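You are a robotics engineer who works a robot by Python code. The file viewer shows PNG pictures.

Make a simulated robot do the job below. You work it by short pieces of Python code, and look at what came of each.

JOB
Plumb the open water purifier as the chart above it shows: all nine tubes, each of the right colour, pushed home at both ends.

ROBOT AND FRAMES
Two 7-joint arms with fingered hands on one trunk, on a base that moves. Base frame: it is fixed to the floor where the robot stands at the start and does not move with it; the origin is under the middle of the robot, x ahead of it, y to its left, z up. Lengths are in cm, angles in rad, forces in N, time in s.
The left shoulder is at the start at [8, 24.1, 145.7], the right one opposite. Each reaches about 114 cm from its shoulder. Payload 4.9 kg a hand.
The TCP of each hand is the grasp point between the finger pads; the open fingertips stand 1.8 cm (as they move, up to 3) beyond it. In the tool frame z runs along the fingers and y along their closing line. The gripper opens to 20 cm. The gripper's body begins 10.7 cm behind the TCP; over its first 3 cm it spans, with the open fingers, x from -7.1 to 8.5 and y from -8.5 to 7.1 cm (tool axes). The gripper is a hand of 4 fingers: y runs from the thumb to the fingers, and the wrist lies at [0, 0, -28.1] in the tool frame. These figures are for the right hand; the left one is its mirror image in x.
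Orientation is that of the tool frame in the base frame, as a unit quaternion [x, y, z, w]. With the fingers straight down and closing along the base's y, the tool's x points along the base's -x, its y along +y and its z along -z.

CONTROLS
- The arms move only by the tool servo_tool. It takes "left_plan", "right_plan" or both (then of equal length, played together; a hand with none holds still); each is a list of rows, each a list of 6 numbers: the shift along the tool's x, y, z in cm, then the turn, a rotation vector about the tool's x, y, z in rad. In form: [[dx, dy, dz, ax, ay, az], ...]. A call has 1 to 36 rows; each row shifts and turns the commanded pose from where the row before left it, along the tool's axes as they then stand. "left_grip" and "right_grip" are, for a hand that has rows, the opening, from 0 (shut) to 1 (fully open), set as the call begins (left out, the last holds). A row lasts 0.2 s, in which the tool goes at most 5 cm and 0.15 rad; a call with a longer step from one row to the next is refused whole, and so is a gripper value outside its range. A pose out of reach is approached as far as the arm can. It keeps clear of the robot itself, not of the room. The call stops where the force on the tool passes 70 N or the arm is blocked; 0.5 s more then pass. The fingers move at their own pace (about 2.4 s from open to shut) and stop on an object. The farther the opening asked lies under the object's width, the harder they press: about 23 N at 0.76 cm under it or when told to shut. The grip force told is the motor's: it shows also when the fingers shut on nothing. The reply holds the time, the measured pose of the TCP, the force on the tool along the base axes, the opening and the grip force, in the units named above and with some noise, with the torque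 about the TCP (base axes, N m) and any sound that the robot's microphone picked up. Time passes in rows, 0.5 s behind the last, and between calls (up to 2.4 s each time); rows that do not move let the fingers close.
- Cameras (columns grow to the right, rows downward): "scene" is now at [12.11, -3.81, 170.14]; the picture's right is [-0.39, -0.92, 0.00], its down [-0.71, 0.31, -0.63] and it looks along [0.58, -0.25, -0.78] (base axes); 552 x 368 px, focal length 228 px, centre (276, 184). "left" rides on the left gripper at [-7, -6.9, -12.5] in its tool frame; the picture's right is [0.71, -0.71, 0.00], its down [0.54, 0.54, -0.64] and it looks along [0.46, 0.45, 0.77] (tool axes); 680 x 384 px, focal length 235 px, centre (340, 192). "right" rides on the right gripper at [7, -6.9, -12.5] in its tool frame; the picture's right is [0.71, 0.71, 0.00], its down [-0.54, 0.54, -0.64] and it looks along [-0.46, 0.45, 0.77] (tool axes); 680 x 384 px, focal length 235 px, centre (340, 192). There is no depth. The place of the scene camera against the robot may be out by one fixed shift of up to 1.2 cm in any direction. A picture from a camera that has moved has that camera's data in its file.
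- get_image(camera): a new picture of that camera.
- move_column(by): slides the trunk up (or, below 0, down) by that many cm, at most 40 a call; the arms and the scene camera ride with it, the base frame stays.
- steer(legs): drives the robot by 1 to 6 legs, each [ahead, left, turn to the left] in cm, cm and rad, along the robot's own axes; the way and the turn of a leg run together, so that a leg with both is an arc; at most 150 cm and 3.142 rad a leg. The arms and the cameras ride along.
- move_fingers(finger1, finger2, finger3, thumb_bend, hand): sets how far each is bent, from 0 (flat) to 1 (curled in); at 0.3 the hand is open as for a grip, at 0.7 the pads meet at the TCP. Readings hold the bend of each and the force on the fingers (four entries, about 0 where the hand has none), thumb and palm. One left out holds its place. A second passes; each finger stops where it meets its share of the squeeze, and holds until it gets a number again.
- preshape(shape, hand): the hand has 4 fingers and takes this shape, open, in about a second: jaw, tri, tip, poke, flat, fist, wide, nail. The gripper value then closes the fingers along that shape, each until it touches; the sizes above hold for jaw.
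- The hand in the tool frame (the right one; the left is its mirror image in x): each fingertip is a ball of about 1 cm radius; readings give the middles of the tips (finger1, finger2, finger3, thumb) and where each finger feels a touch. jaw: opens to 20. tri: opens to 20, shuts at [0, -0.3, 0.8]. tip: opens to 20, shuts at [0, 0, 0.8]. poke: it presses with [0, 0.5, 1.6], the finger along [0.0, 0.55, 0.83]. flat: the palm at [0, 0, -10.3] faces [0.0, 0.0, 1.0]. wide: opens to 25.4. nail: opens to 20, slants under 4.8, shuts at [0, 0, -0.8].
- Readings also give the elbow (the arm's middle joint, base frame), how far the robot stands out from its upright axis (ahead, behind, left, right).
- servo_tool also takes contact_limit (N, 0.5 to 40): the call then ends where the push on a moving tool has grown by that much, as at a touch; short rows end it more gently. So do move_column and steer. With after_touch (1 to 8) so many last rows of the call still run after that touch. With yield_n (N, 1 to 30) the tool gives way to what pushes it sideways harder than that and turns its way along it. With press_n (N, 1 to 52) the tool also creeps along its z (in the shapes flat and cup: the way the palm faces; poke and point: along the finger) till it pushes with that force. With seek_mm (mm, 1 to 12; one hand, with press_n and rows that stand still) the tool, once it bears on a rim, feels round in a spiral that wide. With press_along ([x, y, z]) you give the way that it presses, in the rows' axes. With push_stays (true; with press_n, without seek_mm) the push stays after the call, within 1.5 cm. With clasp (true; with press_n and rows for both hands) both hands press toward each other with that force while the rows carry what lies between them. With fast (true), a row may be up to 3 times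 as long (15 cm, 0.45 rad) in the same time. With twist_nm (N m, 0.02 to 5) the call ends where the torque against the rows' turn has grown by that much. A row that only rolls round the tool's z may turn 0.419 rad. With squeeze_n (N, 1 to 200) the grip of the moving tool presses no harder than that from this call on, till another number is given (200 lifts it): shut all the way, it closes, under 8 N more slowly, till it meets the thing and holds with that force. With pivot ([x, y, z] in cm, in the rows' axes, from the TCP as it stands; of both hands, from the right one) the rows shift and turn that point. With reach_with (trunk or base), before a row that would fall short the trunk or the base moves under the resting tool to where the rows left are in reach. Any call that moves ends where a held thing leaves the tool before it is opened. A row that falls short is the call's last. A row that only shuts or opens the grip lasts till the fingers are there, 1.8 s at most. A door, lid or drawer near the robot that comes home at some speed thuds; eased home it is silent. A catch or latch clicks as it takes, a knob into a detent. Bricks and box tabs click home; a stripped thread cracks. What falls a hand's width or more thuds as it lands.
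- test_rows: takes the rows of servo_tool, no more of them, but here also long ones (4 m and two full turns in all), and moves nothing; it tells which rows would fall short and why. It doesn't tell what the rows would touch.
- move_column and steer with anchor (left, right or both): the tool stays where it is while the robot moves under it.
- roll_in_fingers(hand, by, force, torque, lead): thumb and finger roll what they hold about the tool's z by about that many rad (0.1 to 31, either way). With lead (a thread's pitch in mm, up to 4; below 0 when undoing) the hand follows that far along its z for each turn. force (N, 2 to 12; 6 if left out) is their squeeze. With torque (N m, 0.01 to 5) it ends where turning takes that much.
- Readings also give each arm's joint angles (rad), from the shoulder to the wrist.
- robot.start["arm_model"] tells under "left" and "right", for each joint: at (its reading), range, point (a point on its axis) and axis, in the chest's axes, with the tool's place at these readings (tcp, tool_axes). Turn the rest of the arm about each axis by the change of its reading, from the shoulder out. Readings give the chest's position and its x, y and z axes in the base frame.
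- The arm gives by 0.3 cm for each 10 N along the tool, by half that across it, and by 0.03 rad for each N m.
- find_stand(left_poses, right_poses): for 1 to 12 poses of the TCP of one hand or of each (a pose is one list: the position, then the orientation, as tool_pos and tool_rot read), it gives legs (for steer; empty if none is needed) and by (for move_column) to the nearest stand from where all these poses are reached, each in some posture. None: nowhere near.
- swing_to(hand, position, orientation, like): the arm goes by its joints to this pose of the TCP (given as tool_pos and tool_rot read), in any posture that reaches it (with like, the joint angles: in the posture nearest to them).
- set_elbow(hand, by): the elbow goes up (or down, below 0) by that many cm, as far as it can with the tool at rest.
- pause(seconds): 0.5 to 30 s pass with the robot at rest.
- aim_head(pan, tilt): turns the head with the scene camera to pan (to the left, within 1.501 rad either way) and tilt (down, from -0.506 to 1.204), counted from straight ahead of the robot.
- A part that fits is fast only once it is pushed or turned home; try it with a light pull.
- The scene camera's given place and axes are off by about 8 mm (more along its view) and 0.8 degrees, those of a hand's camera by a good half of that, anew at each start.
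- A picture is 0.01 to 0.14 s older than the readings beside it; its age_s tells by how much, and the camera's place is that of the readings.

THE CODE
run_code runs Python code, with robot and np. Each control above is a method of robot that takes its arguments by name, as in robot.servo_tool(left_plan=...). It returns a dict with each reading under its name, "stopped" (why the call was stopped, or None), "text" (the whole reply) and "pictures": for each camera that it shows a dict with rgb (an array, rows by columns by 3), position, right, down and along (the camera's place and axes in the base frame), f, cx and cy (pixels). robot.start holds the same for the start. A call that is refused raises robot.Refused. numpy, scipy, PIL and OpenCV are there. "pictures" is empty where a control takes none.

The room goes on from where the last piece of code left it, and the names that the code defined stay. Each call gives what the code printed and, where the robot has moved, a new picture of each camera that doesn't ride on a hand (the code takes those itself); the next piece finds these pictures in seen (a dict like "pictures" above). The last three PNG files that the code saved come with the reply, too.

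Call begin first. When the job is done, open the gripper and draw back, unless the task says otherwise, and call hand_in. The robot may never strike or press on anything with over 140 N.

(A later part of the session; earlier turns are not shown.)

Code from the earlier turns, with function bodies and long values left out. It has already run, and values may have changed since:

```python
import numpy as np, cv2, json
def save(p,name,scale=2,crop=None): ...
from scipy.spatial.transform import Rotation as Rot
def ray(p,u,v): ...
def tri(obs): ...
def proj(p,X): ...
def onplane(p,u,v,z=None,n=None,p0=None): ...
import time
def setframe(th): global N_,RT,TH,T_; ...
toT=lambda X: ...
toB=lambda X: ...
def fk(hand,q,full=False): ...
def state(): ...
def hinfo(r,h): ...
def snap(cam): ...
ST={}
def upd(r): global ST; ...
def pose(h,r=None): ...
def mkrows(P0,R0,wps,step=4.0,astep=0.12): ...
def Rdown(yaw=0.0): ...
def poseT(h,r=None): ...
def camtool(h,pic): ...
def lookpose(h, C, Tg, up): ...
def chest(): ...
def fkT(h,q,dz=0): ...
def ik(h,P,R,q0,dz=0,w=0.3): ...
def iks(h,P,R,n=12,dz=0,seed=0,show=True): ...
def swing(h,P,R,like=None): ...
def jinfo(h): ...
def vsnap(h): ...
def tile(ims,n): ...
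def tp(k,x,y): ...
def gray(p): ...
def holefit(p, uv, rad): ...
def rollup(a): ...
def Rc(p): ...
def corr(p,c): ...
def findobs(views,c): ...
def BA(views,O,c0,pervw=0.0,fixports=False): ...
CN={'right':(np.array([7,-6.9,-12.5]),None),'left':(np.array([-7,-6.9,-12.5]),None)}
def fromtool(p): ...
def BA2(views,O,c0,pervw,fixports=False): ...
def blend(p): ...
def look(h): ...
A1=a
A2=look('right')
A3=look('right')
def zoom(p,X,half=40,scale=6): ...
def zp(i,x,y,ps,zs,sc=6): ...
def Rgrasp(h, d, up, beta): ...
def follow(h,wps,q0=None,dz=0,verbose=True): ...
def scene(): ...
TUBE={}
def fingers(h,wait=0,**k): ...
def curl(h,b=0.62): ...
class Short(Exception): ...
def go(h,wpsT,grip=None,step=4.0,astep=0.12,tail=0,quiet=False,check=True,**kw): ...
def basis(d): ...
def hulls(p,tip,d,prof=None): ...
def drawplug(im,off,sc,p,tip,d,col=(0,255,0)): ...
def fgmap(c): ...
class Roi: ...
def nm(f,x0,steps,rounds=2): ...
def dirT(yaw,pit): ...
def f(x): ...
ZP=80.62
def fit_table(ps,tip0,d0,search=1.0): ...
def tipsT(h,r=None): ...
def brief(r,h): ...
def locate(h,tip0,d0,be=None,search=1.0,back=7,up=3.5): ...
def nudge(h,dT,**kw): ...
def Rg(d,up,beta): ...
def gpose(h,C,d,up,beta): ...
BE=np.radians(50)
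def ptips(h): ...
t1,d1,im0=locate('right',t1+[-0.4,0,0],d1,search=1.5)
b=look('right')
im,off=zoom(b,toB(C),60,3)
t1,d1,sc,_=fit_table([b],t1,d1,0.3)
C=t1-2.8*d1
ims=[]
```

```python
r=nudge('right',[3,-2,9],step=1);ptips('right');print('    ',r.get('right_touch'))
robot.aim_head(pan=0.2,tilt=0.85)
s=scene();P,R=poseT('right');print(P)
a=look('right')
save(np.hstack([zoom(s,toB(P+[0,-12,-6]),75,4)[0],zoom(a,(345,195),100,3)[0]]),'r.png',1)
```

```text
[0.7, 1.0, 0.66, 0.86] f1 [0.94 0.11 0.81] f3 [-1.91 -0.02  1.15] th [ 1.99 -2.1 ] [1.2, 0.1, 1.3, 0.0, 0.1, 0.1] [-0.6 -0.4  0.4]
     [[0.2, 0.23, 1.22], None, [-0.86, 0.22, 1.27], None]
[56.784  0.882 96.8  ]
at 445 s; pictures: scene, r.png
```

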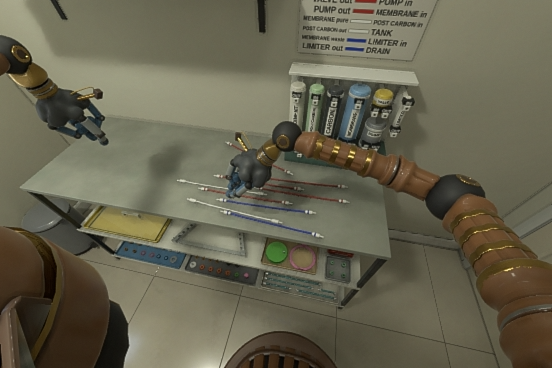

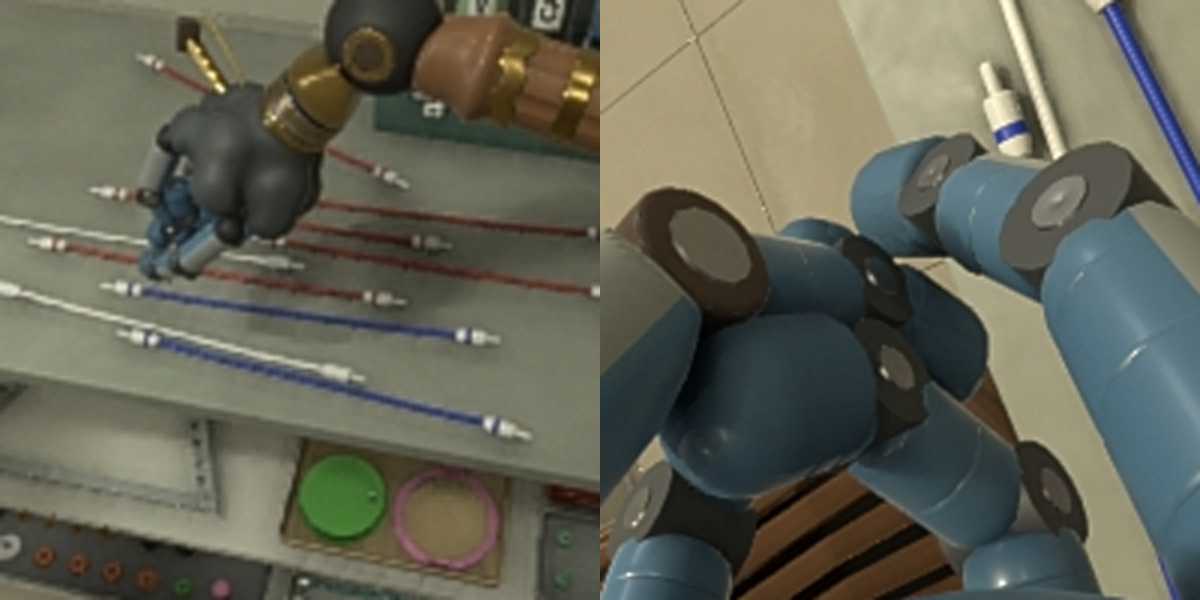

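```python
def toolray(p,u,v):
    o,d=ray(p,u,v);P,R=p['tool'];return R.T@(o-P),R.T@d
def hit(p,u,v,ax,val):
    o,d=toolray(p,u,v);return o+d*(val-o[ax])/d[ax]
for w in (1.0,1.2):
    print('open thumb',hit(A1,238/2,167/2,0,w),hit(A1,305/2,62/2,0,w),'f1',hit(A1,1087/2,165/2,1,-w),hit(A1,1030/2,58/2,1,-w))
# latest picture a: zoom centre (345,195), half 100, scale 3
zp2=lambda x,y:(245+(x-600)/3,95+y/3)
for w in (1.0,1.2):
    print('f1 PIP',hit(a,*zp2(1058,200),1,-w),'DIP',hit(a,*zp2(935,172),1,-w),'tip',a['tips'][0])
    print('th PIP',hit(a,*zp2(705,247),0,w),'DIP',hit(a,*zp2(880,272),0,w),'tip',a['tips'][3])
    print('f2 PIP',hit(a,*zp2(1058,492),0,w),'DIP',hit(a,*zp2(895,360),0,w),'tip',a['tips'][1])
hinfo(upd(robot.pause(seconds=0.5)),'right')
for sq in (200,12,6,200):
    upd(robot.servo_tool(left_plan=[[0]*6],squeeze_n=sq))
    fingers('left',finger2=0.6,thumb_bend=0.585,wait=1);r=fingers('left',finger2=0.67,thumb_bend=0.655,wait=2);print(sq,end=' ');hinfo(r,'left')
```

```text
open thumb [ 1.    -9.302 -5.697] [  1.    -10.591  -1.945] f1 [ 9.46  -1.    -5.995] [10.718 -1.    -2.324]
open thumb [ 1.2   -9.193 -5.942] [  1.2   -10.438  -2.318] f1 [ 9.358 -1.2   -6.262] [10.567 -1.2   -2.735]
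f1 PIP [ 4.913 -1.    -4.838] DIP [ 2.941 -1.    -1.696] tip [0.7  0.06 0.65]
th PIP [ 1.    -3.823 -4.837] DIP [ 1.    -0.451 -2.339] tip [ 0.06  2.09 -2.25]
f2 PIP [ 1.     4.359 -4.792] DIP [ 1.    -0.07  -4.383] tip [ 0.08 -2.22 -6.39]
f1 PIP [ 4.989 -1.2   -5.149] DIP [ 3.095 -1.2   -2.13 ] tip [0.7  0.06 0.65]
th PIP [ 1.2   -3.901 -5.107] DIP [ 1.2   -0.643 -2.694] tip [ 0.06  2.09 -2.25]
f2 PIP [ 1.2    4.002 -5.064] DIP [ 1.2   -0.275 -4.669] tip [ 0.08 -2.22 -6.39]
fingers 1.97 [0.71, 1.0, 0.67, 0.87] [[0.7, 0.06, 0.65], [0.01, -2.31, -6.4], [-1.58, 0.02, 1.0], [0.04, 2.05, -2.08]]
200 fingers 2.38 [0.86, 0.67, 1.0, 0.66] [[0.81, 0.01, -2.96], [-0.03, 1.7, 0.77], [-2.62, 0.0, -6.22], [-0.01, -1.82, 0.36]]
12 fingers 1.15 [0.86, 0.67, 1.0, 0.65] [[0.76, -0.04, -2.95], [0.02, 1.8, 0.74], [-2.71, -0.06, -6.14], [-0.06, -1.03, -0.64]]
6 fingers 1.28 [0.86, 0.67, 1.0, 0.66] [[0.9, -0.02, -2.93], [-0.01, 1.66, 0.85], [-2.68, -0.04, -5.94], [0.0, -1.17, -0.61]]
200 fingers 2.7 [0.88, 0.67, 1.0, 0.65] [[1.33, -0.08, -3.08], [-0.02, 1.71, 0.84], [-2.69, 0.01, -6.11], [0.02, -1.87, 0.37]]
at 471 s; pictures: scene
```

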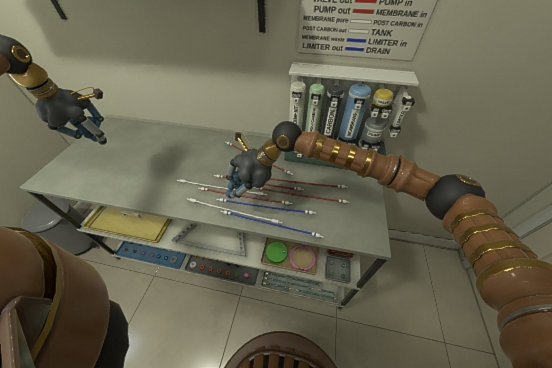

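```python
upd(robot.servo_tool(right_plan=[[0]*6],squeeze_n=200))
fingers('right',finger1=0.63,finger3=0.63,wait=1);ptips('right')
r=upd(robot.steer(legs=[[4,15,0]]));print(r['robot x, y, heading'],r['stopped'],toT([*r['robot x, y, heading'][:2],0]))
upd(robot.pause(seconds=1))
BE=np.radians(47)
tip0=TUBE['R3'][0];d0=TUBE['R3'][0]-TUBE['R3'][1];d0/=np.linalg.norm(d0)
go('right',gpose('right',tip0-7*d0+[0,0,12],d0,[0,0,1],BE))
t1,d1,im0=locate('right',tip0,d0);jinfo('right')
def fgmap(c):
    L=c.mean(2);mx=c.max(2)
    red=np.clip(((c[...,0]-c[...,1])/(mx+10)-0.2)/0.25,0,1)
    blue=np.clip(((c[...,2]-c[...,1])/(mx+10)-0.2)/0.25,0,1)
    finger=np.clip(((c[...,2]-c[...,0])/(mx+10)-0.0)/0.1,0,1)*(1-blue)
    ok=(finger<0.1)&(red<0.1)&(blue<0.1)&(L>70)
    bg=np.median(L[ok]);hi=np.percentile(L[ok],98.5)
    hi=max(hi,bg*1.3)
    w=np.clip((L-(bg+0.1*(hi-bg)))/(0.45*(hi-bg)),0,1)
    f=np.maximum(w,np.maximum(red,blue))
    return f*(1-finger)+0.5*finger
C=t1-2.8*d1
go('right',gpose('right',C+[0,0,2]-1.5*d1,d1,[0,0,1],BE),quiet=True)
b=look('right');t2,d2,sc,ims=fit_table([b],t1,d1,0.3);print(t2,d2,sc)
save(np.hstack([im0]+ims),'r.png',1)
```

```text
[0.63, 1.0, 0.63, 0.9] f1 [2.65 0.03 0.78] f3 [-2.72  0.02  0.74] th [ 2.51 -3.16] [0.1, 0.0, 0.0, 0.1, 0.1, 0.1] [-0.1 -0.3  1.1]
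[0.61, -13.36, -0.25] None [  3.96  -12.774   0.   ]
right t 477.9 posT [74.52 10.6  93.23] F [0.1 0.3 0.9] ff [0.1, 0.0, 0.1, 0.0, 0.1, 0.0] 
plug [73.99 16.59 80.62] [-0.149  0.989  0.   ] score 0.9
right [0.26, 1.068, -1.494, 1.332, -1.637, 0.883, -0.672] elbow [ 51.3 -42.9 109.4] chest [  4.6 -12.6 130.7]
[74.03  16.691 80.62 ] [-0.105  0.994  0.   ] 0.5176969623201125
at 481 s; pictures: scene, r.png
```

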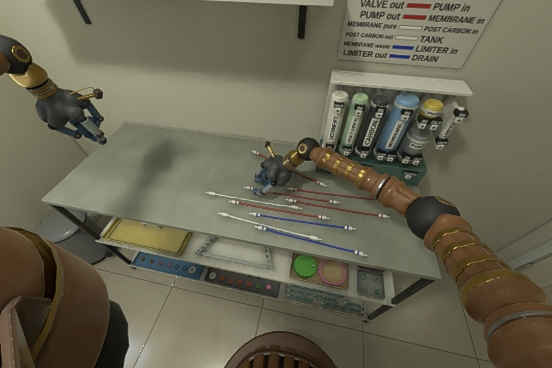

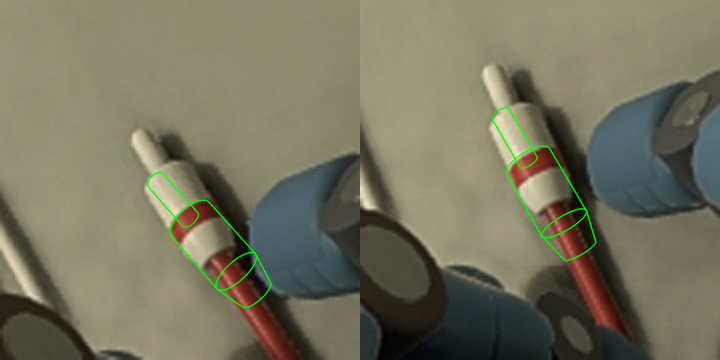

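```python
from scipy.ndimage import map_coordinates
def feats(p,sig=0.6):
    key='_ft%.1f'%sig
    if key not in p:
        c=cv2.GaussianBlur(p['rgb'].astype(np.float32),(0,0),sig);mx=c.max(2)+10
        Wh=np.log(c[...,1]+15)
        red=np.clip((c[...,0]-c[...,1])/mx,0,1);blue=np.clip((c[...,2]-c[...,1])/mx,0,1)
        fing=((c[...,2]-c[...,0])/mx>0.04)&(blue<0.25)
        p[key]=dict(W=Wh,R=red,B=blue,F=cv2.dilate(fing.astype(np.uint8),np.ones((2,2),np.uint8)).astype(np.float32))
    return p[key]
RS,RB,RR=0.29,0.70,0.48
SB0,SB1,SE=2.95,3.55,4.45
def contour(p,tip,d,col):
    O=p['position'];n=np.cross(d,tip-2*d-O);n/=np.linalg.norm(n);v=np.cross(d,n)
    if v@(O-tip)<0:v=-v
    X=[];Nn=[];K=[];Wt=[]
    def side(s,r,k,w):
        for sg in(1,-1):
            X.append(tip-np.outer(s,d)+np.outer(r*np.ones_like(s),sg*n));Nn.append(np.tile(sg*n,(len(s),1)));K.extend([k]*len(s));Wt.extend([w]*len(s))
    def arc(s,r,ph,nrm,k,w):
        X.append(tip-s*d+r*(np.outer(np.cos(ph),v)+np.outer(np.sin(ph),n)));Nn.append(np.tile(nrm,(len(ph),1)));K.extend([k]*len(ph));Wt.extend([w]*len(ph))
    front=(O-tip)@d>0
    side(np.linspace(0.15,1.35,8),RS,0,1)
    side(np.linspace(1.75,2.8,7),RB,0,1)
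    side(np.linspace(3.7,4.3,4),np.linspace(0.68,0.52,4),0,0.6)
    arc(0,RS*0.85,np.linspace(-0.8,0.8,5)+(np.pi if front else 0),d,0,1.5)
    arc(1.6,RB,np.array([-1.3,-1.1,-0.9,0.9,1.1,1.3])+(np.pi if front else 0),d,0,0.8)
    if col!='W':
        ph=np.linspace(-1.1,1.1,7)
        arc(SB0,RB,ph,d,1,0.8);arc(SB1,RB,ph,-d,1,0.8)
        side(np.linspace(3.05,3.45,3),RB,1,1)
    else:
        side(np.linspace(3.0,3.5,3),RB,0,1)
    return np.vstack(X),np.vstack(Nn),np.array(K),np.array(Wt)
def escore(p,tip,d,col,h=0.9,sig=0.6):
    ft=feats(p,sig);X,Nn,K,Wt=contour(p,tip,d,col)
    uv=proj(p,X);g=proj(p,X+0.05*Nn)-uv;g/=np.linalg.norm(g,axis=1,keepdims=True)+1e-9
    a=(uv-h*g)[:,::-1].T;b=(uv+h*g)[:,::-1].T
    S=lambda im,c:map_coordinates(im,c,order=1,mode='nearest')
    e=np.tanh((S(ft['W'],a)-S(ft['W'],b))/0.35)
    if col!='W':
        ci=S(ft[col],a);co=S(ft[col],b)
        e=np.where(K==1,np.tanh((ci-co)/0.35),e-np.clip(ci-0.25,0,1))
    occ=np.maximum(S(ft['F'],a),0.5*S(ft['F'],b))
    return float((e*Wt*(1-occ)).sum()/Wt.sum())
def showplug(p,tip,d,size=360,cm=5.0):
    X=toB(tip-2.2*d);z=(X-p['position'])@p['along'];half=int(cm*p['f']/z);im,off=zoom(p,X,half,size/(2*half))
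    im=cv2.resize(im,(size,size));return drawplug(im,np.array(off),size/(2*half),p,toB(tip),toB(d))
PROF=[(0,RS,1.6,RS),(1.6,RB,3.6,RB),(3.6,RB,SE,RR)]
def fit_table(ps,tip0,d0,col,search=1.0,dyaw=0.25):
    yaw0=np.arctan2(d0[1],d0[0])
    def un(x):
        dd=dirT(x[2],0);return np.array([x[0],x[1],ZP])+2.2*dd,dd
    def f(x,h=0.9,sig=0.6):
        t,dd=un(x);return -np.mean([escore(p,toB(t),toB(dd),col,h,sig) for p in ps])
    c0=tip0-2.2*d0;g=np.arange(-search,search+0.01,0.2)
    cand=sorted(([c0[0]+i,c0[1]+j,yaw0+k] for i in g for j in g for k in (-dyaw,0,dyaw)),key=lambda x:f(x,2.0,1.3))[:3]
    res=[nm(f,nm(lambda x:f(x,2.0,1.3),c,[.15,.15,.08],1)[0],[.08,.08,.04],1) for c in cand]
    x,v=min(res,key=lambda r:r[1]);t,dd=un(x)
    return t,dd,-v,[showplug(p,t,dd) for p in ps]
t0=time.time()
t2,d2,sc,ims=fit_table([b],tip0,d0,'R');print(t2,d2,sc,time.time()-t0)
o=[ims[0]]
for p in (A1,A2,A3):
    t_,d_,sc,ims=fit_table([p],np.array([71.5,-42,ZP]),np.array([0,-1.,0]),'R');print(t_,d_,sc);o+=ims
save(np.hstack(o),'r.png',1)
```

```text
[74.262 17.979 80.62 ] [-0.024  1.     0.   ] 0.5885011244153904 0.5012154579162598
[ 71.511 -41.949  80.62 ] [ 0.003 -1.     0.   ] 0.7353762203760874
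[ 71.458 -42.093  80.62 ] [ 0.002 -1.     0.   ] 0.747583552244848
[ 71.552 -42.067  80.62 ] [ 0.003 -1.     0.   ] 0.7577285766601562
at 481 s; pictures: r.png
```

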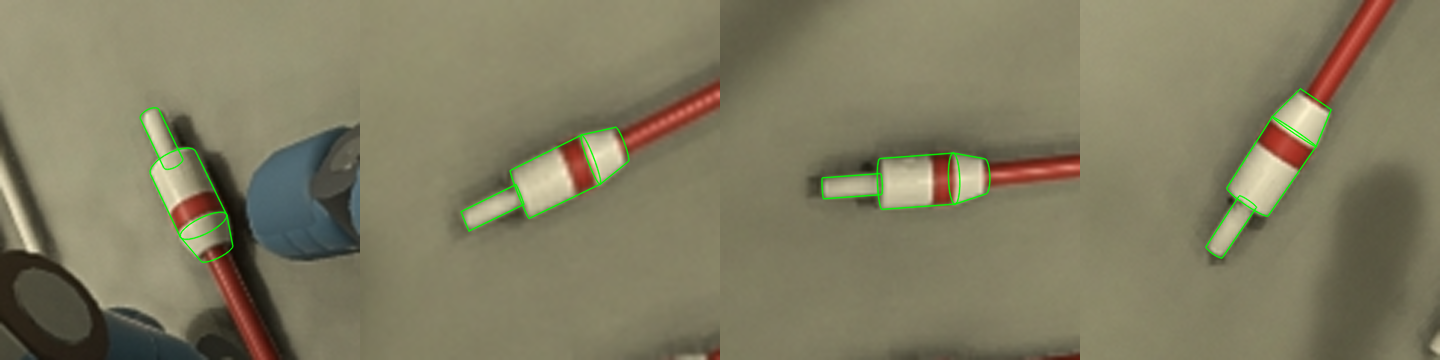

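```python
def locate(h,tip0,d0,col,search=1.0,back=7,up=3.5):
    go(h,gpose(h,tip0-back*d0+[0,0,up],d0,[0,0,1],BE),quiet=True)
    a=look(h);t,dd,sc,ims=fit_table([a],tip0,d0,col,search);print('plug',t.round(2),dd.round(3),'score',round(sc,2))
    return t,dd,ims[0]
def pt(h):
    t=np.array(ST[h+'_fingertips']);to=ST.get(h+'_touch')
    print('f1',t[0].round(2),'f3',t[2].round(2),'N',ST[h+'_finger forces'],'F',toT(ST[h+'_wrist_force']).round(1),'touch',to and (to[0],to[2]))
def hc(h,half=45,sc=4): return zoom(snap(h),(340,175),half,sc)[0]
t1,d1=t2,d2;C=t1-2.6*d1
go('right',gpose('right',C+[0,0,1.5],d1,[0,0,1],BE),quiet=True)
fingers('right',finger1=0.65,finger3=0.65)
r=go('right',gpose('right',C+[0,0,0.1],d1,[0,0,1],BE),step=0.1,contact_limit=2.5);pt('right');print(tipsT('right')[[0,2]],C)
ims=[hc('right')]
for bb in (0.665,0.675,0.685):
    fingers('right',finger1=bb,finger3=bb);print(bb,end=' ');pt('right')
ims.append(hc('right'))
nudge('right',[0,0,1.2],step=0.3);pt('right');ims.append(hc('right'))
for bb in (0.695,0.705,0.72):
    fingers('right',finger1=bb,finger3=bb);print(bb,end=' ');pt('right');ims.append(hc('right'))
save(tile(ims,3),'r.png',1)
```

```text
right t 485.6 posT [74.52 14.72 81.88] F [0.1 1.1 3.9] ff [1.6, 0.0, 1.7, 0.0, 0.0, 0.0] STOP
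   > stopped in row 11 (right hand): the force on the tool changed by as much as was asked; the commanded pose now lies on the row's line, as far along as the tool got
f1 [2.22 0.07 0.94] f3 [-2.23  0.06  0.84] N [1.6, 0.0, 1.7, 0.0, 0.0, 0.0] F [0.1 1.1 3.9] touch ([2.01, 0.63, 1.97], [-2.06, 0.56, 2.0])
[[76.722 15.366 81.149]
 [72.275 15.191 81.216]] [74.325 15.38  80.62 ]
0.665 f1 [2.   0.01 0.75] f3 [-1.91 -0.02  0.82] N [0.1, 0.1, 0.7, 0.1, 0.0, 0.0] F [-0.6 -0.7  1. ] touch (None, [-1.67, 0.59, 1.87])
0.675 f1 [1.71 0.01 0.99] f3 [-2.11 -0.12  0.88] N [1.3, 0.1, 0.3, 0.0, 0.1, 0.1] F [0.5 0.4 1.9] touch ([1.48, 0.5, 2.02], None)
0.685 f1 [ 1.85 -0.08  1.03] f3 [-0.97  0.1   0.62] N [1.3, 0.0, 0.5, 0.0, 0.0, 0.0] F [-1.3 -0.1  1.9] touch ([1.49, 0.38, 1.63], [-0.21, 0.31, 1.04])
right t 490.5 posT [74.46 14.73 81.96] F [ 0.2 -0.5  1. ] ff [1.6, 0.1, 1.0, 0.0, 0.0, 0.0] STOP
   > stopped in row 2 (right hand): the held thing left the tool; the commanded pose is now the measured one
f1 [1.61 0.07 0.89] f3 [-1.23 -0.05  0.74] N [1.6, 0.1, 1.0, 0.0, 0.0, 0.0] F [ 0.2 -0.5  1. ] touch ([1.04, 0.48, 1.46], [-0.55, 0.21, 1.01])
0.695 f1 [ 1.88 -0.22  1.12] f3 [-0.57  0.01  0.26] N [1.5, 0.0, 2.0, 0.1, 0.0, 0.0] F [0.1 0.1 0.6] touch ([1.18, 0.14, 1.05], [-0.12, 0.22, 1.04])
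0.705 f1 [ 1.52 -0.45  1.17] f3 [-1.48  0.32  0.67] N [0.0, 0.1, 4.0, 0.0, 0.0, 0.0] F [-0.8 -0.2  2.7] touch (None, [-1.14, 0.91, 1.72])
0.72 f1 [0.25 0.8  0.3 ] f3 [-0.42 -0.62  0.47] N [0.1, 0.1, 0.1, 0.0, 0.0, 0.0] F [1.8 1.5 4.1] touch None
at 495 s; pictures: scene, r.png
```

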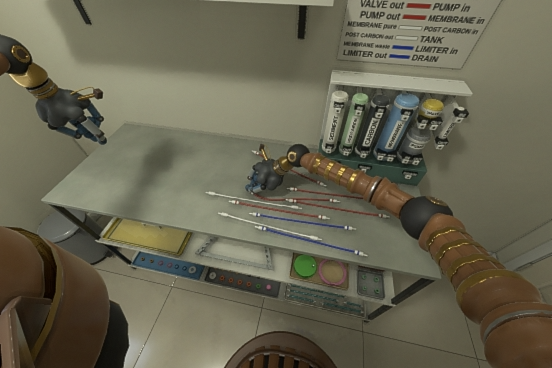

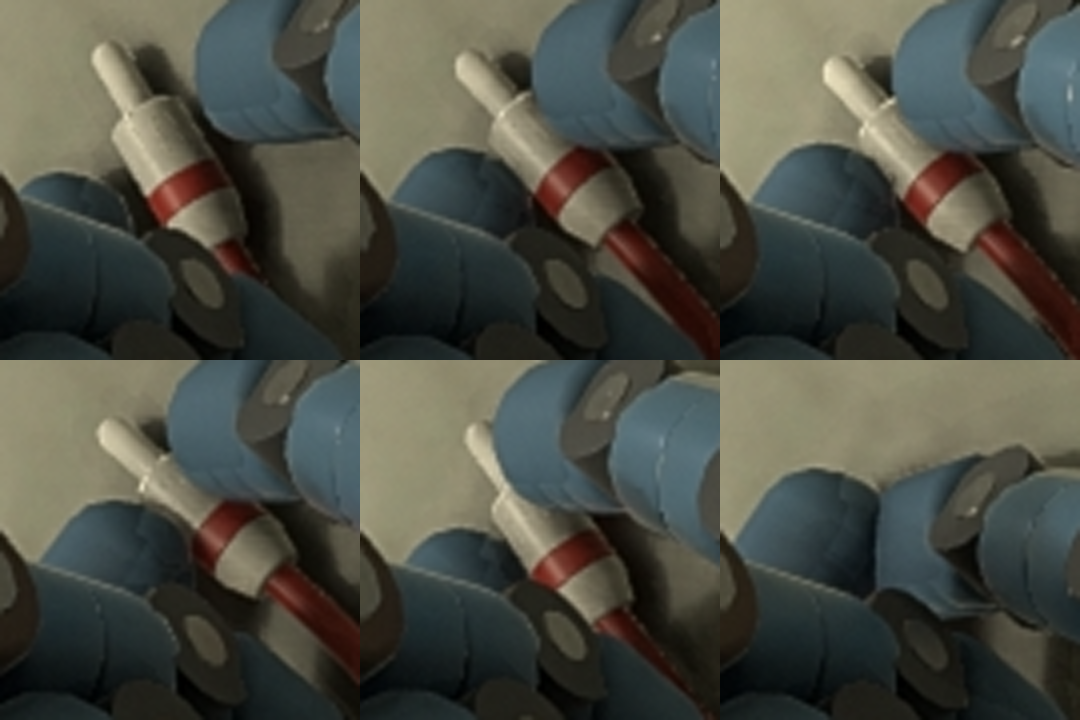

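```python
fingers('right',finger1=0.62,finger3=0.62)
nudge('right',[0,0,4],step=1);nudge('right',[-6,-25,16],step=4);brief(ST,'right')
P,R=poseT('right')
go('right',([58,-60,108],R))
robot.aim_head(pan=0.0,tilt=0.85)
def tableview(name='s.png',sc=4,ctr=(68,-5,81),w=130,h=70):
    s=scene();u,v=proj(s,toB(ctr)).astype(int);x0=max(0,u-w);y0=max(0,v-h);save(s,name,sc,crop=(x0,y0,u+w,v+h));s['off']=(x0,y0);s['sc']=sc;return s
def tv2T(s,x,y,z=None): return toT(onplane(s,(x+0.5)/s['sc']-0.5+s['off'][0],(y+0.5)/s['sc']-0.5+s['off'][1],z=z or ZP))
TV=tableview()
```

```text
right t 501.1 posT [ 68.34 -10.04 101.77] F [ 0.1  0.  -0.1] ff [0.0, 0.0, 0.0, 0.0, 0.0, 0.0] 
right t 504.9 posT [ 58.02 -60.22 108.07] F [-0.1  0.2 -0.3] ff [0.1, 0.0, 0.0, 0.1, 0.0, 0.1]
at 506 s; pictures: scene, s.png
```

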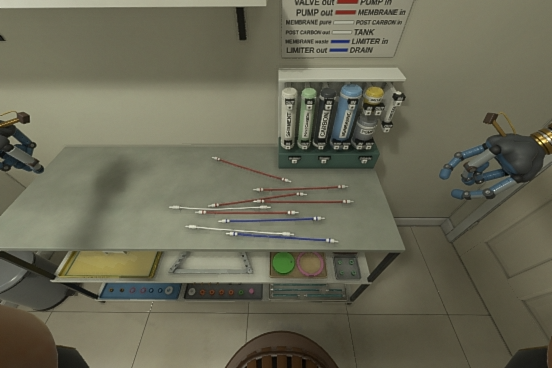

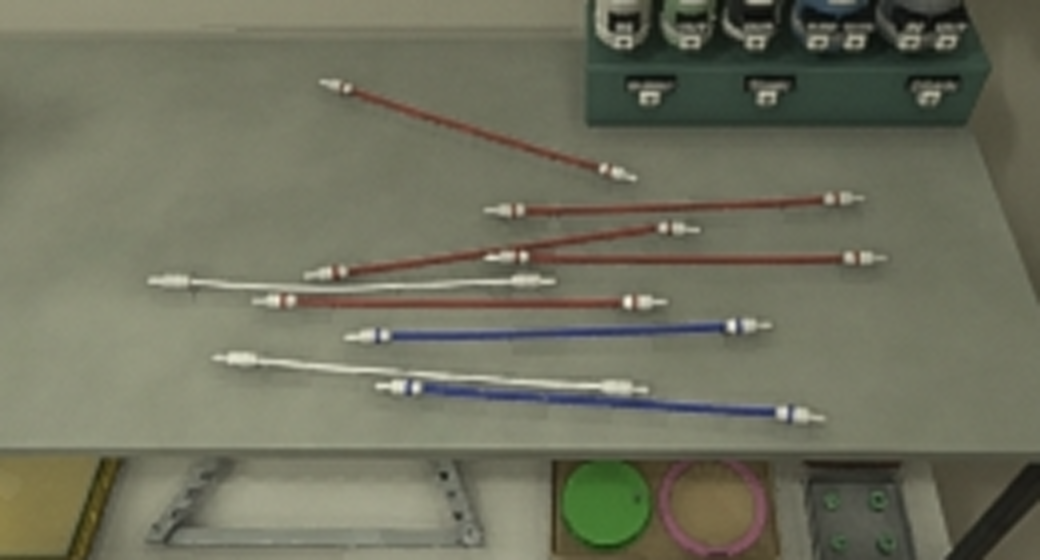

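```python
Ra,Rb=tv2T(TV,319,82),tv2T(TV,637,178);print(Ra,Rb)
fingers('left',finger1=0.45,finger2=0.45,thumb_bend=0.45,wait=2)
upd(robot.preshape(shape='nail',hand='left'));upd(robot.pause(seconds=3));hinfo(ST,'left')
upd(robot.servo_tool(left_plan=[[0]*6],left_grip=0.12));upd(robot.pause(seconds=1));hinfo(ST,'left')
def Rtop(xdir):
    x=np.array(xdir,float);x[2]=0;x/=np.linalg.norm(x);z=np.array([0,0,-1.]);return np.stack([x,np.cross(z,x),z],1)
dd=(Ra-Rb)/np.linalg.norm(Ra-Rb);M=(Ra+Rb)/2
jinfo('left')
for sg in(1,-1): follow('left',[(M+[-10,15,22],Rtop(sg*dd)),(M+[0,0,4],Rtop(sg*dd))])
```

```text
[97.866 21.133 80.62 ] [ 82.254 -16.989  80.62 ]
nail 19.96 [0.0, 0.3, 0.0, 0.3] [[-14.55, -0.02, -1.32], [0.01, 11.03, 0.72], [14.61, -0.11, -1.24], [0.01, -10.96, 0.79]]
nail 2.36 [0.0, 0.71, 0.0, 0.6] [[-14.58, 0.03, -1.27], [-0.01, 2.24, -0.83], [14.61, 0.0, -1.25], [0.03, -2.23, -0.87]]
left [1.508, 1.772, -1.707, 1.396, -1.272, 1.314, -2.016] elbow [ 18.5  55.  139.3] chest [  4.4 -12.9 130.8]
[ 80.  17. 103.] [ 0.79  1.64 -1.65  1.5  -1.5   1.5  -2.83] 0.01 [ 46.  40. 133.]
[90.  2. 85.] [ 0.32  1.4  -1.74  0.9  -1.6   1.33 -2.93] 0.02 [ 55.  21. 123.]
[ 80.  17. 103.] [ 0.79  1.67 -1.69  1.5  -1.47  1.47  0.31] 0.0 [ 46.  40. 135.]
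[90.  2. 85.] [ 0.32  1.4  -1.75  0.9  -1.6   1.33  0.21] 0.0 [ 55.  21. 123.]
at 519 s; pictures: scene
```

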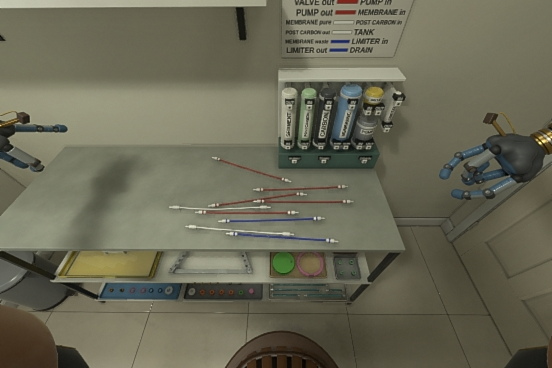

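```python
Rt=Rtop(-dd)
go('left',[([66,45,104],Rtop([-1,-0.1,0])),(M+[-10,15,22],Rt),(M+[0,0,4],Rt)]);jinfo('left')
a=look('left')
im=cv2.resize(a['rgb'],None,fx=1.5,fy=1.5)
for s_ in np.arange(-16,17,2): cv2.circle(im,tuple(int(x) for x in proj(a,toB(M+dd*s_-[0,0,0.3]))*1.5),2,(0,255,0),-1)
save(im,'l.png',1)
```

```text
left t 524.1 posT [90.16  2.07 84.36] F [-0.3 -0.3  0.5] ff [0.0, 0.0, 0.0, 0.1, 0.0, 0.0] 
left [0.297, 1.546, -2.039, 0.948, -1.302, 1.18, 0.213] elbow [ 55.6  20.8 127.4] chest [  4.7 -13.3 130.5]
at 525 s; pictures: scene, l.png
```

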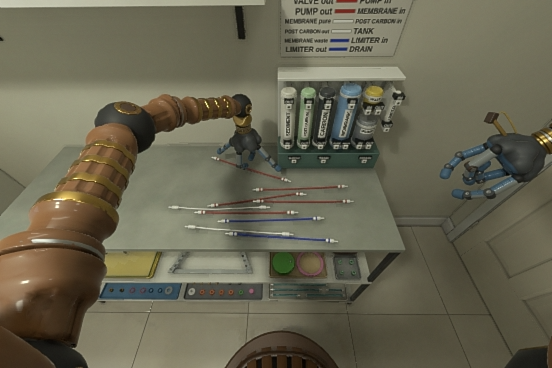

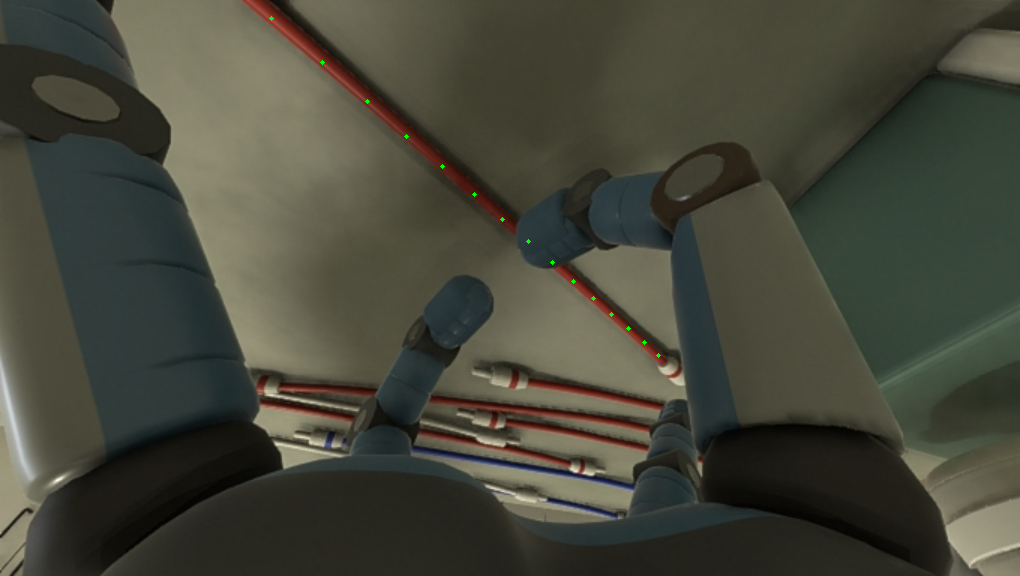

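```python
def pn(h):
    t=np.array(ST[h+'_fingertips']);print('w',ST[h+'_grip_width'],'gf',ST[h+'_finger_force'],'f2',t[1].round(2),'th',t[3].round(2),'N',ST[h+'_finger forces'],'F',toT(ST[h+'_wrist_force']).round(1),'z',round(poseT(h)[0][2],2))
Rt2=Rot.from_euler('z',0.15).as_matrix()@Rt
go('left',([M[0],M[1],81.6],Rt2),quiet=True)
r=go('left',([M[0],M[1],79.8],Rt2),step=0.15,contact_limit=2.5);pn('left')
r=upd(robot.servo_tool(left_plan=[[0]*6]*3,press_n=3));pn('left')
r=upd(robot.servo_tool(left_plan=[[0]*6]*8,left_grip=0,squeeze_n=5,press_n=3));pn('left')
upd(robot.pause(seconds=1));pn('left')
ims=[hc('left')]
nudge('left',[0,0,3],step=0.8);pn('left');ims.append(hc('left'))
nudge('left',[-12,6,17],step=1.5);pn('left');ims.append(hc('left'))
save(tile(ims,3),'l.png',1)
TV=tableview(ctr=(72,5,90),w=90,h=70)
```

```text
left t 529.3 posT [90.14  2.12 80.2 ] F [0.1 1.3 1.8] ff [0.0, 0.4, 0.0, 0.0, 0.3, 0.0] STOP
   > stopped in row 13 (left hand): the force on the tool changed by as much as was asked; the commanded pose now lies on the row's line, as far along as the tool got
w 2.36 gf 0.1 f2 [-0.01  2.24 -0.83] th [ 0.03 -2.23 -0.87] N [0.0, 0.4, 0.0, 0.0, 0.3, 0.0] F [0.1 1.3 1.8] z 80.2
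w 2.51 gf 0.0 f2 [-0.01  2.24 -0.83] th [ 0.03 -2.23 -0.87] N [0.1, 1.2, 0.1, 0.1, 0.7, 0.0] F [-0.1 -0.2  1.9] z 80.09
w 0.01 gf 4.9 f2 [-0.02  1.12 -0.58] th [-0.02 -0.86 -0.66] N [2.8, 0.0, 2.7, 0.0, 0.0, 0.0] F [0.7 0.1 5.2] z 80.39
w 0.01 gf 5.7 f2 [-0.02  1.12 -0.58] th [-0.02 -0.86 -0.66] N [3.4, 0.0, 3.7, 0.0, 0.0, 0.0] F [-0.   0.1  7.1] z 80.43
w 0.01 gf 5.4 f2 [-0.02  1.12 -0.58] th [-0.02 -0.86 -0.66] N [0.1, 0.0, 0.1, 0.1, 0.1, 0.0] F [-0.4 -0.3 -0.3] z 83.16
w 0.01 gf 4.9 f2 [-0.02  1.12 -0.58] th [-0.02 -0.86 -0.66] N [0.1, 0.0, 0.0, 0.1, 0.0, 0.1] F [-0.7  0.6  0.3] z 100.33
at 539 s; pictures: scene, l.png, s.png
```

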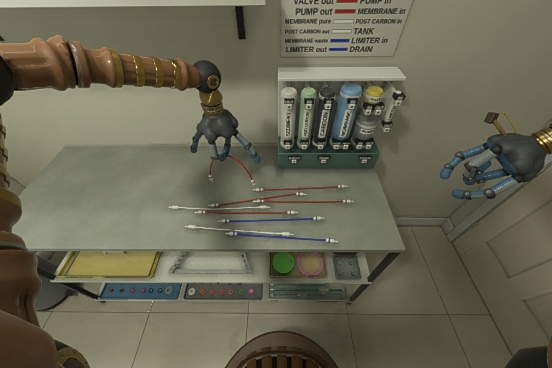

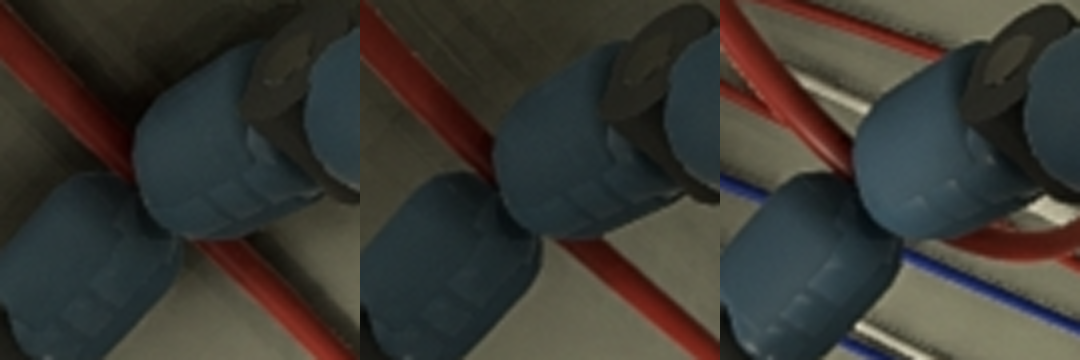

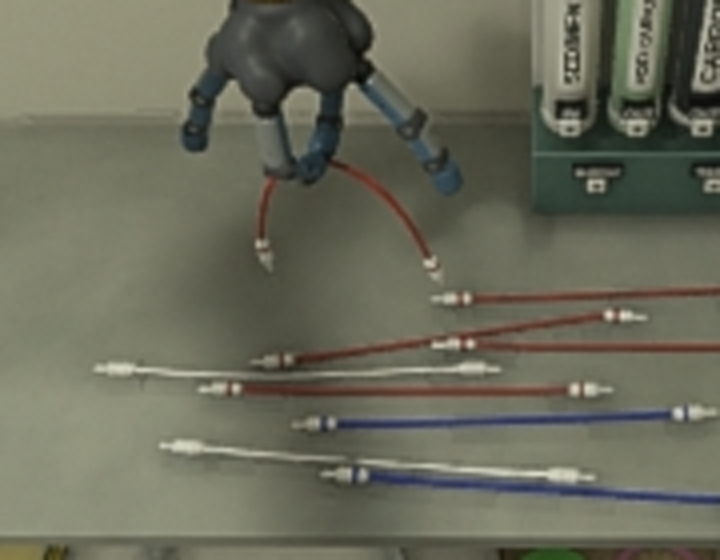

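```python
P,R=poseT('left')
Rl=Rtop([0,-1,0])
go('left',([83,22,100],Rl),step=2,astep=0.06);upd(robot.pause(seconds=2))
go('left',([83,22,82],Rl),step=0.6);pn('left')
upd(robot.servo_tool(left_plan=[[0]*6],left_grip=0.15));upd(robot.pause(seconds=1));pn('left')
nudge('left',[0,0,4],step=1);go('left',([62,45,106],Rl))
TV=tableview(ctr=(72,5,81),w=130,h=70)
```

```text
left t 542.8 posT [ 83.11  22.02 100.04] F [-0.2 -0.1 -0.3] ff [0.1, 0.0, 0.1, 0.0, 0.1, 0.0] 
left t 551.6 posT [83.12 22.07 81.99] F [ 0.7 -0.   0.1] ff [0.0, 0.1, 0.0, 0.0, 0.0, 0.0] 
w 0.01 gf 5.3 f2 [-0.02  1.12 -0.58] th [-0.02 -0.86 -0.66] N [0.0, 0.1, 0.0, 0.0, 0.0, 0.0] F [ 0.7 -0.   0.1] z 81.99
w 2.99 gf 0.1 f2 [ 0.02  2.4  -0.9 ] th [ 0.07 -2.47 -0.79] N [0.1, 0.0, 0.1, 0.0, 0.0, 0.1] F [-0.   0.8 -0.5] z 82.0
left t 558.1 posT [ 61.99  44.93 105.92] F [-0.3  0.2 -0.3] ff [0.1, 0.0, 0.0, 0.0, 0.0, 0.1]
at 558 s; pictures: scene, s.png
```

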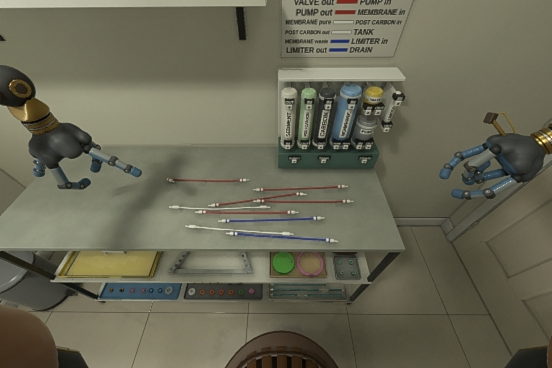

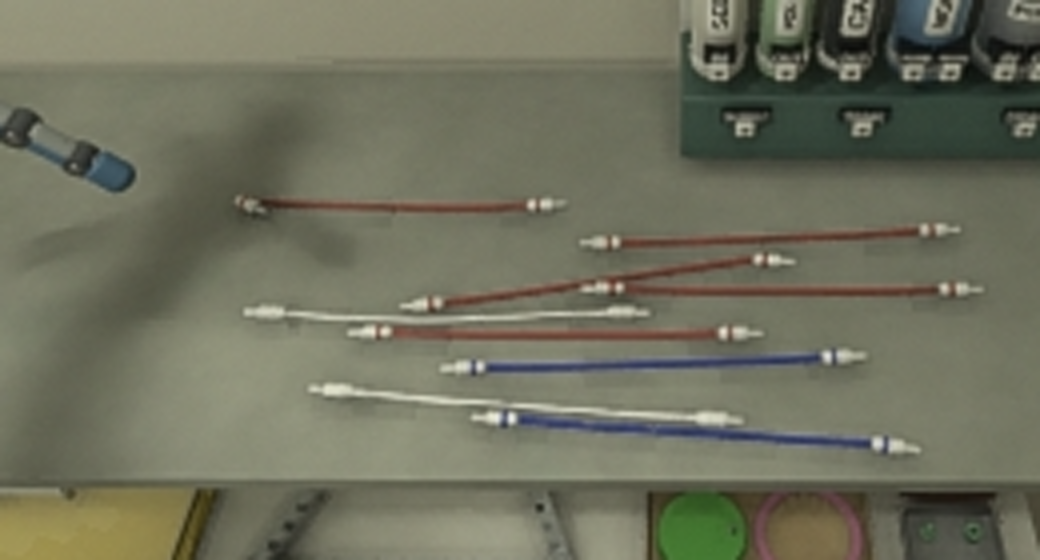

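```python
X=tv2T(TV,250,205);print(X)
Rl=Rtop([0,-1,0])
go('left',(X+[2,-1,9],Rl),quiet=True);a=look('left')
go('left',(X+[-4,-3,9],Rtop([-1,-0.7,0])),quiet=True);b=look('left')
save(np.hstack([zoom(a,toB(X),70,4)[0],zoom(b,toB(X),70,4)[0]]),'l.png',1)
```

```text
[83.08  36.744 80.62 ]
at 563 s; pictures: scene, l.png
```

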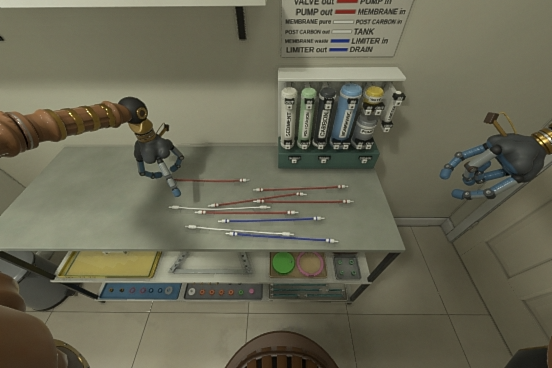

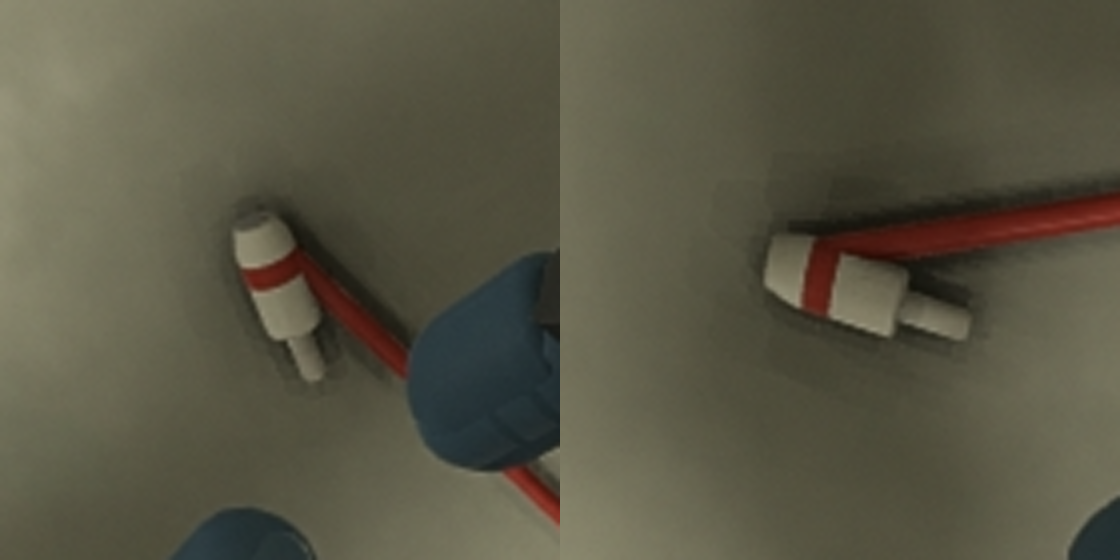

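```python
def camside(h,R):  # horizontal direction from the TCP to the camera
    v=R@CN[h][0];v[2]=0;return v/np.linalg.norm(v)
def nail_locate(tip0,d0,col,sg,search=1.2,h='left'):
    R=Rtop(sg*d0);C=tip0-2.4*d0
    go(h,(C+camside(h,R)*7.0+[0,0,4],R),quiet=True)
    a=look(h);t,dd,sc,ims=fit_table([a],tip0,d0,col,search);print('plug',t.round(2),dd.round(3),'score',round(sc,2))
    return t,dd,ims[0]
tip0=tv2T(TV,566,203);d0=tip0-tv2T(TV,527,206);d0/=np.linalg.norm(d0);print(tip0,d0)
t1,d1,im0=nail_locate(tip0,d0,'R',1);jinfo('left')
save(im0,'l.png',1)
```

```text
[83.25   1.495 80.62 ] [ 0.099 -0.995  0.   ]
plug [82.84  1.04 80.62] [-0.01 -1.    0.  ] score 0.56
left [0.476, 1.545, -1.984, 1.124, -1.412, 1.183, 0.717] elbow [ 53.3  28.4 127.6] chest [  4.5 -13.3 130.7]
at 566 s; pictures: scene, l.png
```

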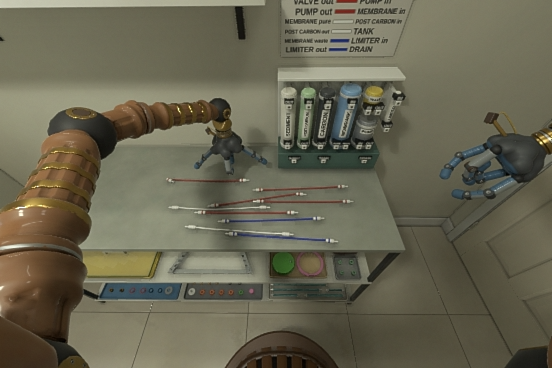

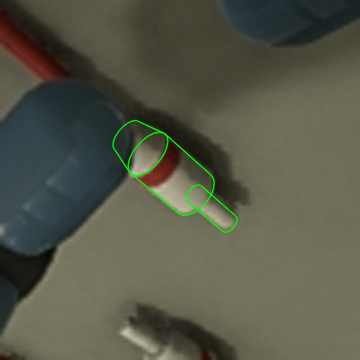

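```python
def nail_locate(tip0,d0,col,sg,search=1.2,h='left'):
    R=Rtop(sg*d0);C=tip0-2.4*d0
    go(h,(C-camside(h,R)*2.0+[0,0,5],R),quiet=True)
    a=look(h);t,dd,sc,ims=fit_table([a],tip0,d0,col,search);print('plug',t.round(2),dd.round(3),'score',round(sc,2))
    return t,dd,ims[0]
def nail_pick(t1,d1,sg,h='left',yaw=0.12,s=2.7,sq=8,op=0.13):
    R=Rot.from_euler('z',yaw).as_matrix()@Rtop(sg*d1);C=t1-s*d1
    go(h,([C[0],C[1],83],R),quiet=True,grip=op)
    go(h,([C[0],C[1],81.2],R),quiet=True,step=0.6)
    r=go(h,([C[0],C[1],79.9],R),step=0.13,contact_limit=2.0,quiet=True);pn(h)
    ims=[hc(h)]
    r=upd(robot.servo_tool(**{h+'_plan':[[0]*6]*8,h+'_grip':0},squeeze_n=sq));pn(h)
    upd(robot.pause(seconds=0.5));ims.append(hc(h))
    nudge(h,[0,0,3],step=0.8);pn(h);ims.append(hc(h))
    return ims
ims=nail_pick(t1,d1,1)
upd(robot.pause(seconds=2));pn('left');ims.append(hc('left'))
save(tile(ims,4),'l.png',1)
```

```text
left t 570.9 posT [82.97  3.55 80.15] F [ 0.8 -0.1  0.9] ff [0.1, 0.0, 0.1, 0.0, 0.1, 0.0] STOP
   > stopped in row 10 (left hand): the force on the tool changed by as much as was asked; the commanded pose now lies on the row's line, as far along as the tool got
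w 2.67 gf 0.1 f2 [-0.03  2.19 -0.82] th [-0.01 -2.34 -0.83] N [0.1, 0.0, 0.1, 0.0, 0.1, 0.0] F [ 0.8 -0.1  0.9] z 80.15
w 1.12 gf 8.1 f2 [ 0.    1.39 -0.94] th [ 0.03 -1.42 -0.93] N [3.7, 5.8, 3.0, 0.1, 5.8, 0.0] F [-0.4 -0.2  6.8] z 80.41
w 1.06 gf 7.8 f2 [ 0.    1.39 -0.94] th [ 0.03 -1.42 -0.93] N [0.1, 5.9, 0.0, 0.1, 6.0, 0.0] F [-0.1  0.8  0.1] z 83.18
w 1.06 gf 8.0 f2 [ 0.    1.39 -0.94] th [ 0.03 -1.42 -0.93] N [0.1, 5.9, 0.0, 0.1, 5.9, 0.0] F [-0.4 -1.1  0.1] z 83.15
at 577 s; pictures: scene, l.png
```

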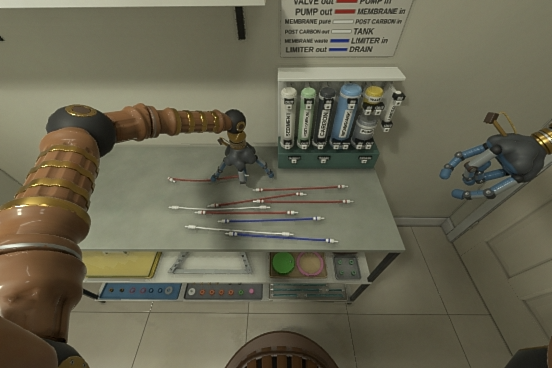

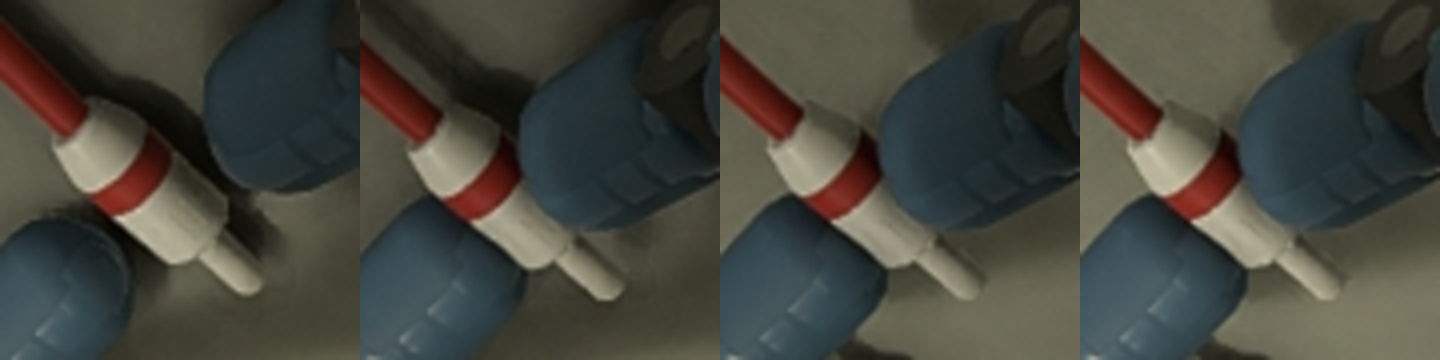

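```python
P,R=poseT('left')
RH=Rot.from_rotvec([-np.radians(40),0,0]).as_matrix()@Rtop([-1,0,0]);print(RH[:,2])
go('left',[([80,14,100],R),([76,22,116],Rtop([-1,-1,0])),([72,16,124],RH)],step=1.6,astep=0.06);pn('left')
go('left',([66,-5,124],RH),step=1.0);pn('left');jinfo('left')
fingers('right',thumb_bend=0.45,finger1=0.45,finger3=0.45,wait=2);fingers('right',finger2=0.45,wait=2)
upd(robot.preshape(shape='jaw',hand='right'));upd(robot.servo_tool(right_plan=[[0]*6],right_grip=0.3));hinfo(ST,'right');pn('left')
robot.aim_head(pan=0.0,tilt=0.7)
ims=[]
for i in range(4):
    s=scene();ims.append(zoom(s,toB([66,-5,108]),75,2.4)[0]);upd(robot.pause(seconds=0.5))
save(tile(ims,4),'s.png',1)
```

```text
[ 0.    -0.643 -0.766]
left t 587.4 posT [ 72.12  15.88 124.21] F [0.1 0.3 0.9] ff [0.0, 5.7, 0.0, 0.1, 5.8, 0.0] 
w 1.06 gf 8.2 f2 [ 0.    1.39 -0.94] th [ 0.03 -1.42 -0.93] N [0.0, 5.7, 0.0, 0.1, 5.8, 0.0] F [0.1 0.3 0.9] z 124.21
left t 592.7 posT [ 65.69  -4.92 123.9 ] F [ 0.7 -0.1  0.4] ff [0.0, 5.9, 0.0, 0.1, 5.8, 0.0] 
w 0.99 gf 8.5 f2 [ 0.    1.39 -0.94] th [ 0.03 -1.42 -0.93] N [0.0, 5.9, 0.0, 0.1, 5.8, 0.0] F [ 0.7 -0.1  0.4] z 123.9
left [0.955, 1.656, -1.293, 1.939, -1.007, 1.199, -0.592] elbow [ 40.5  44.9 135.5] chest [  4.5 -13.1 130.6]
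jaw 5.99 [0.59, 0.6, 0.6, 0.58] [[3.66, 0.01, 0.69], [-0.07, 3.7, 0.76], [-3.55, -0.02, 0.69], [0.01, -4.03, 0.78]]
w 1.0 gf 8.3 f2 [ 0.01  1.29 -0.85] th [ 0.03 -1.42 -0.93] N [0.0, 5.9, 0.1, 0.1, 5.8, 0.1] F [-0.2 -0.6  0. ] z 123.91
at 607 s; pictures: scene, s.png
```

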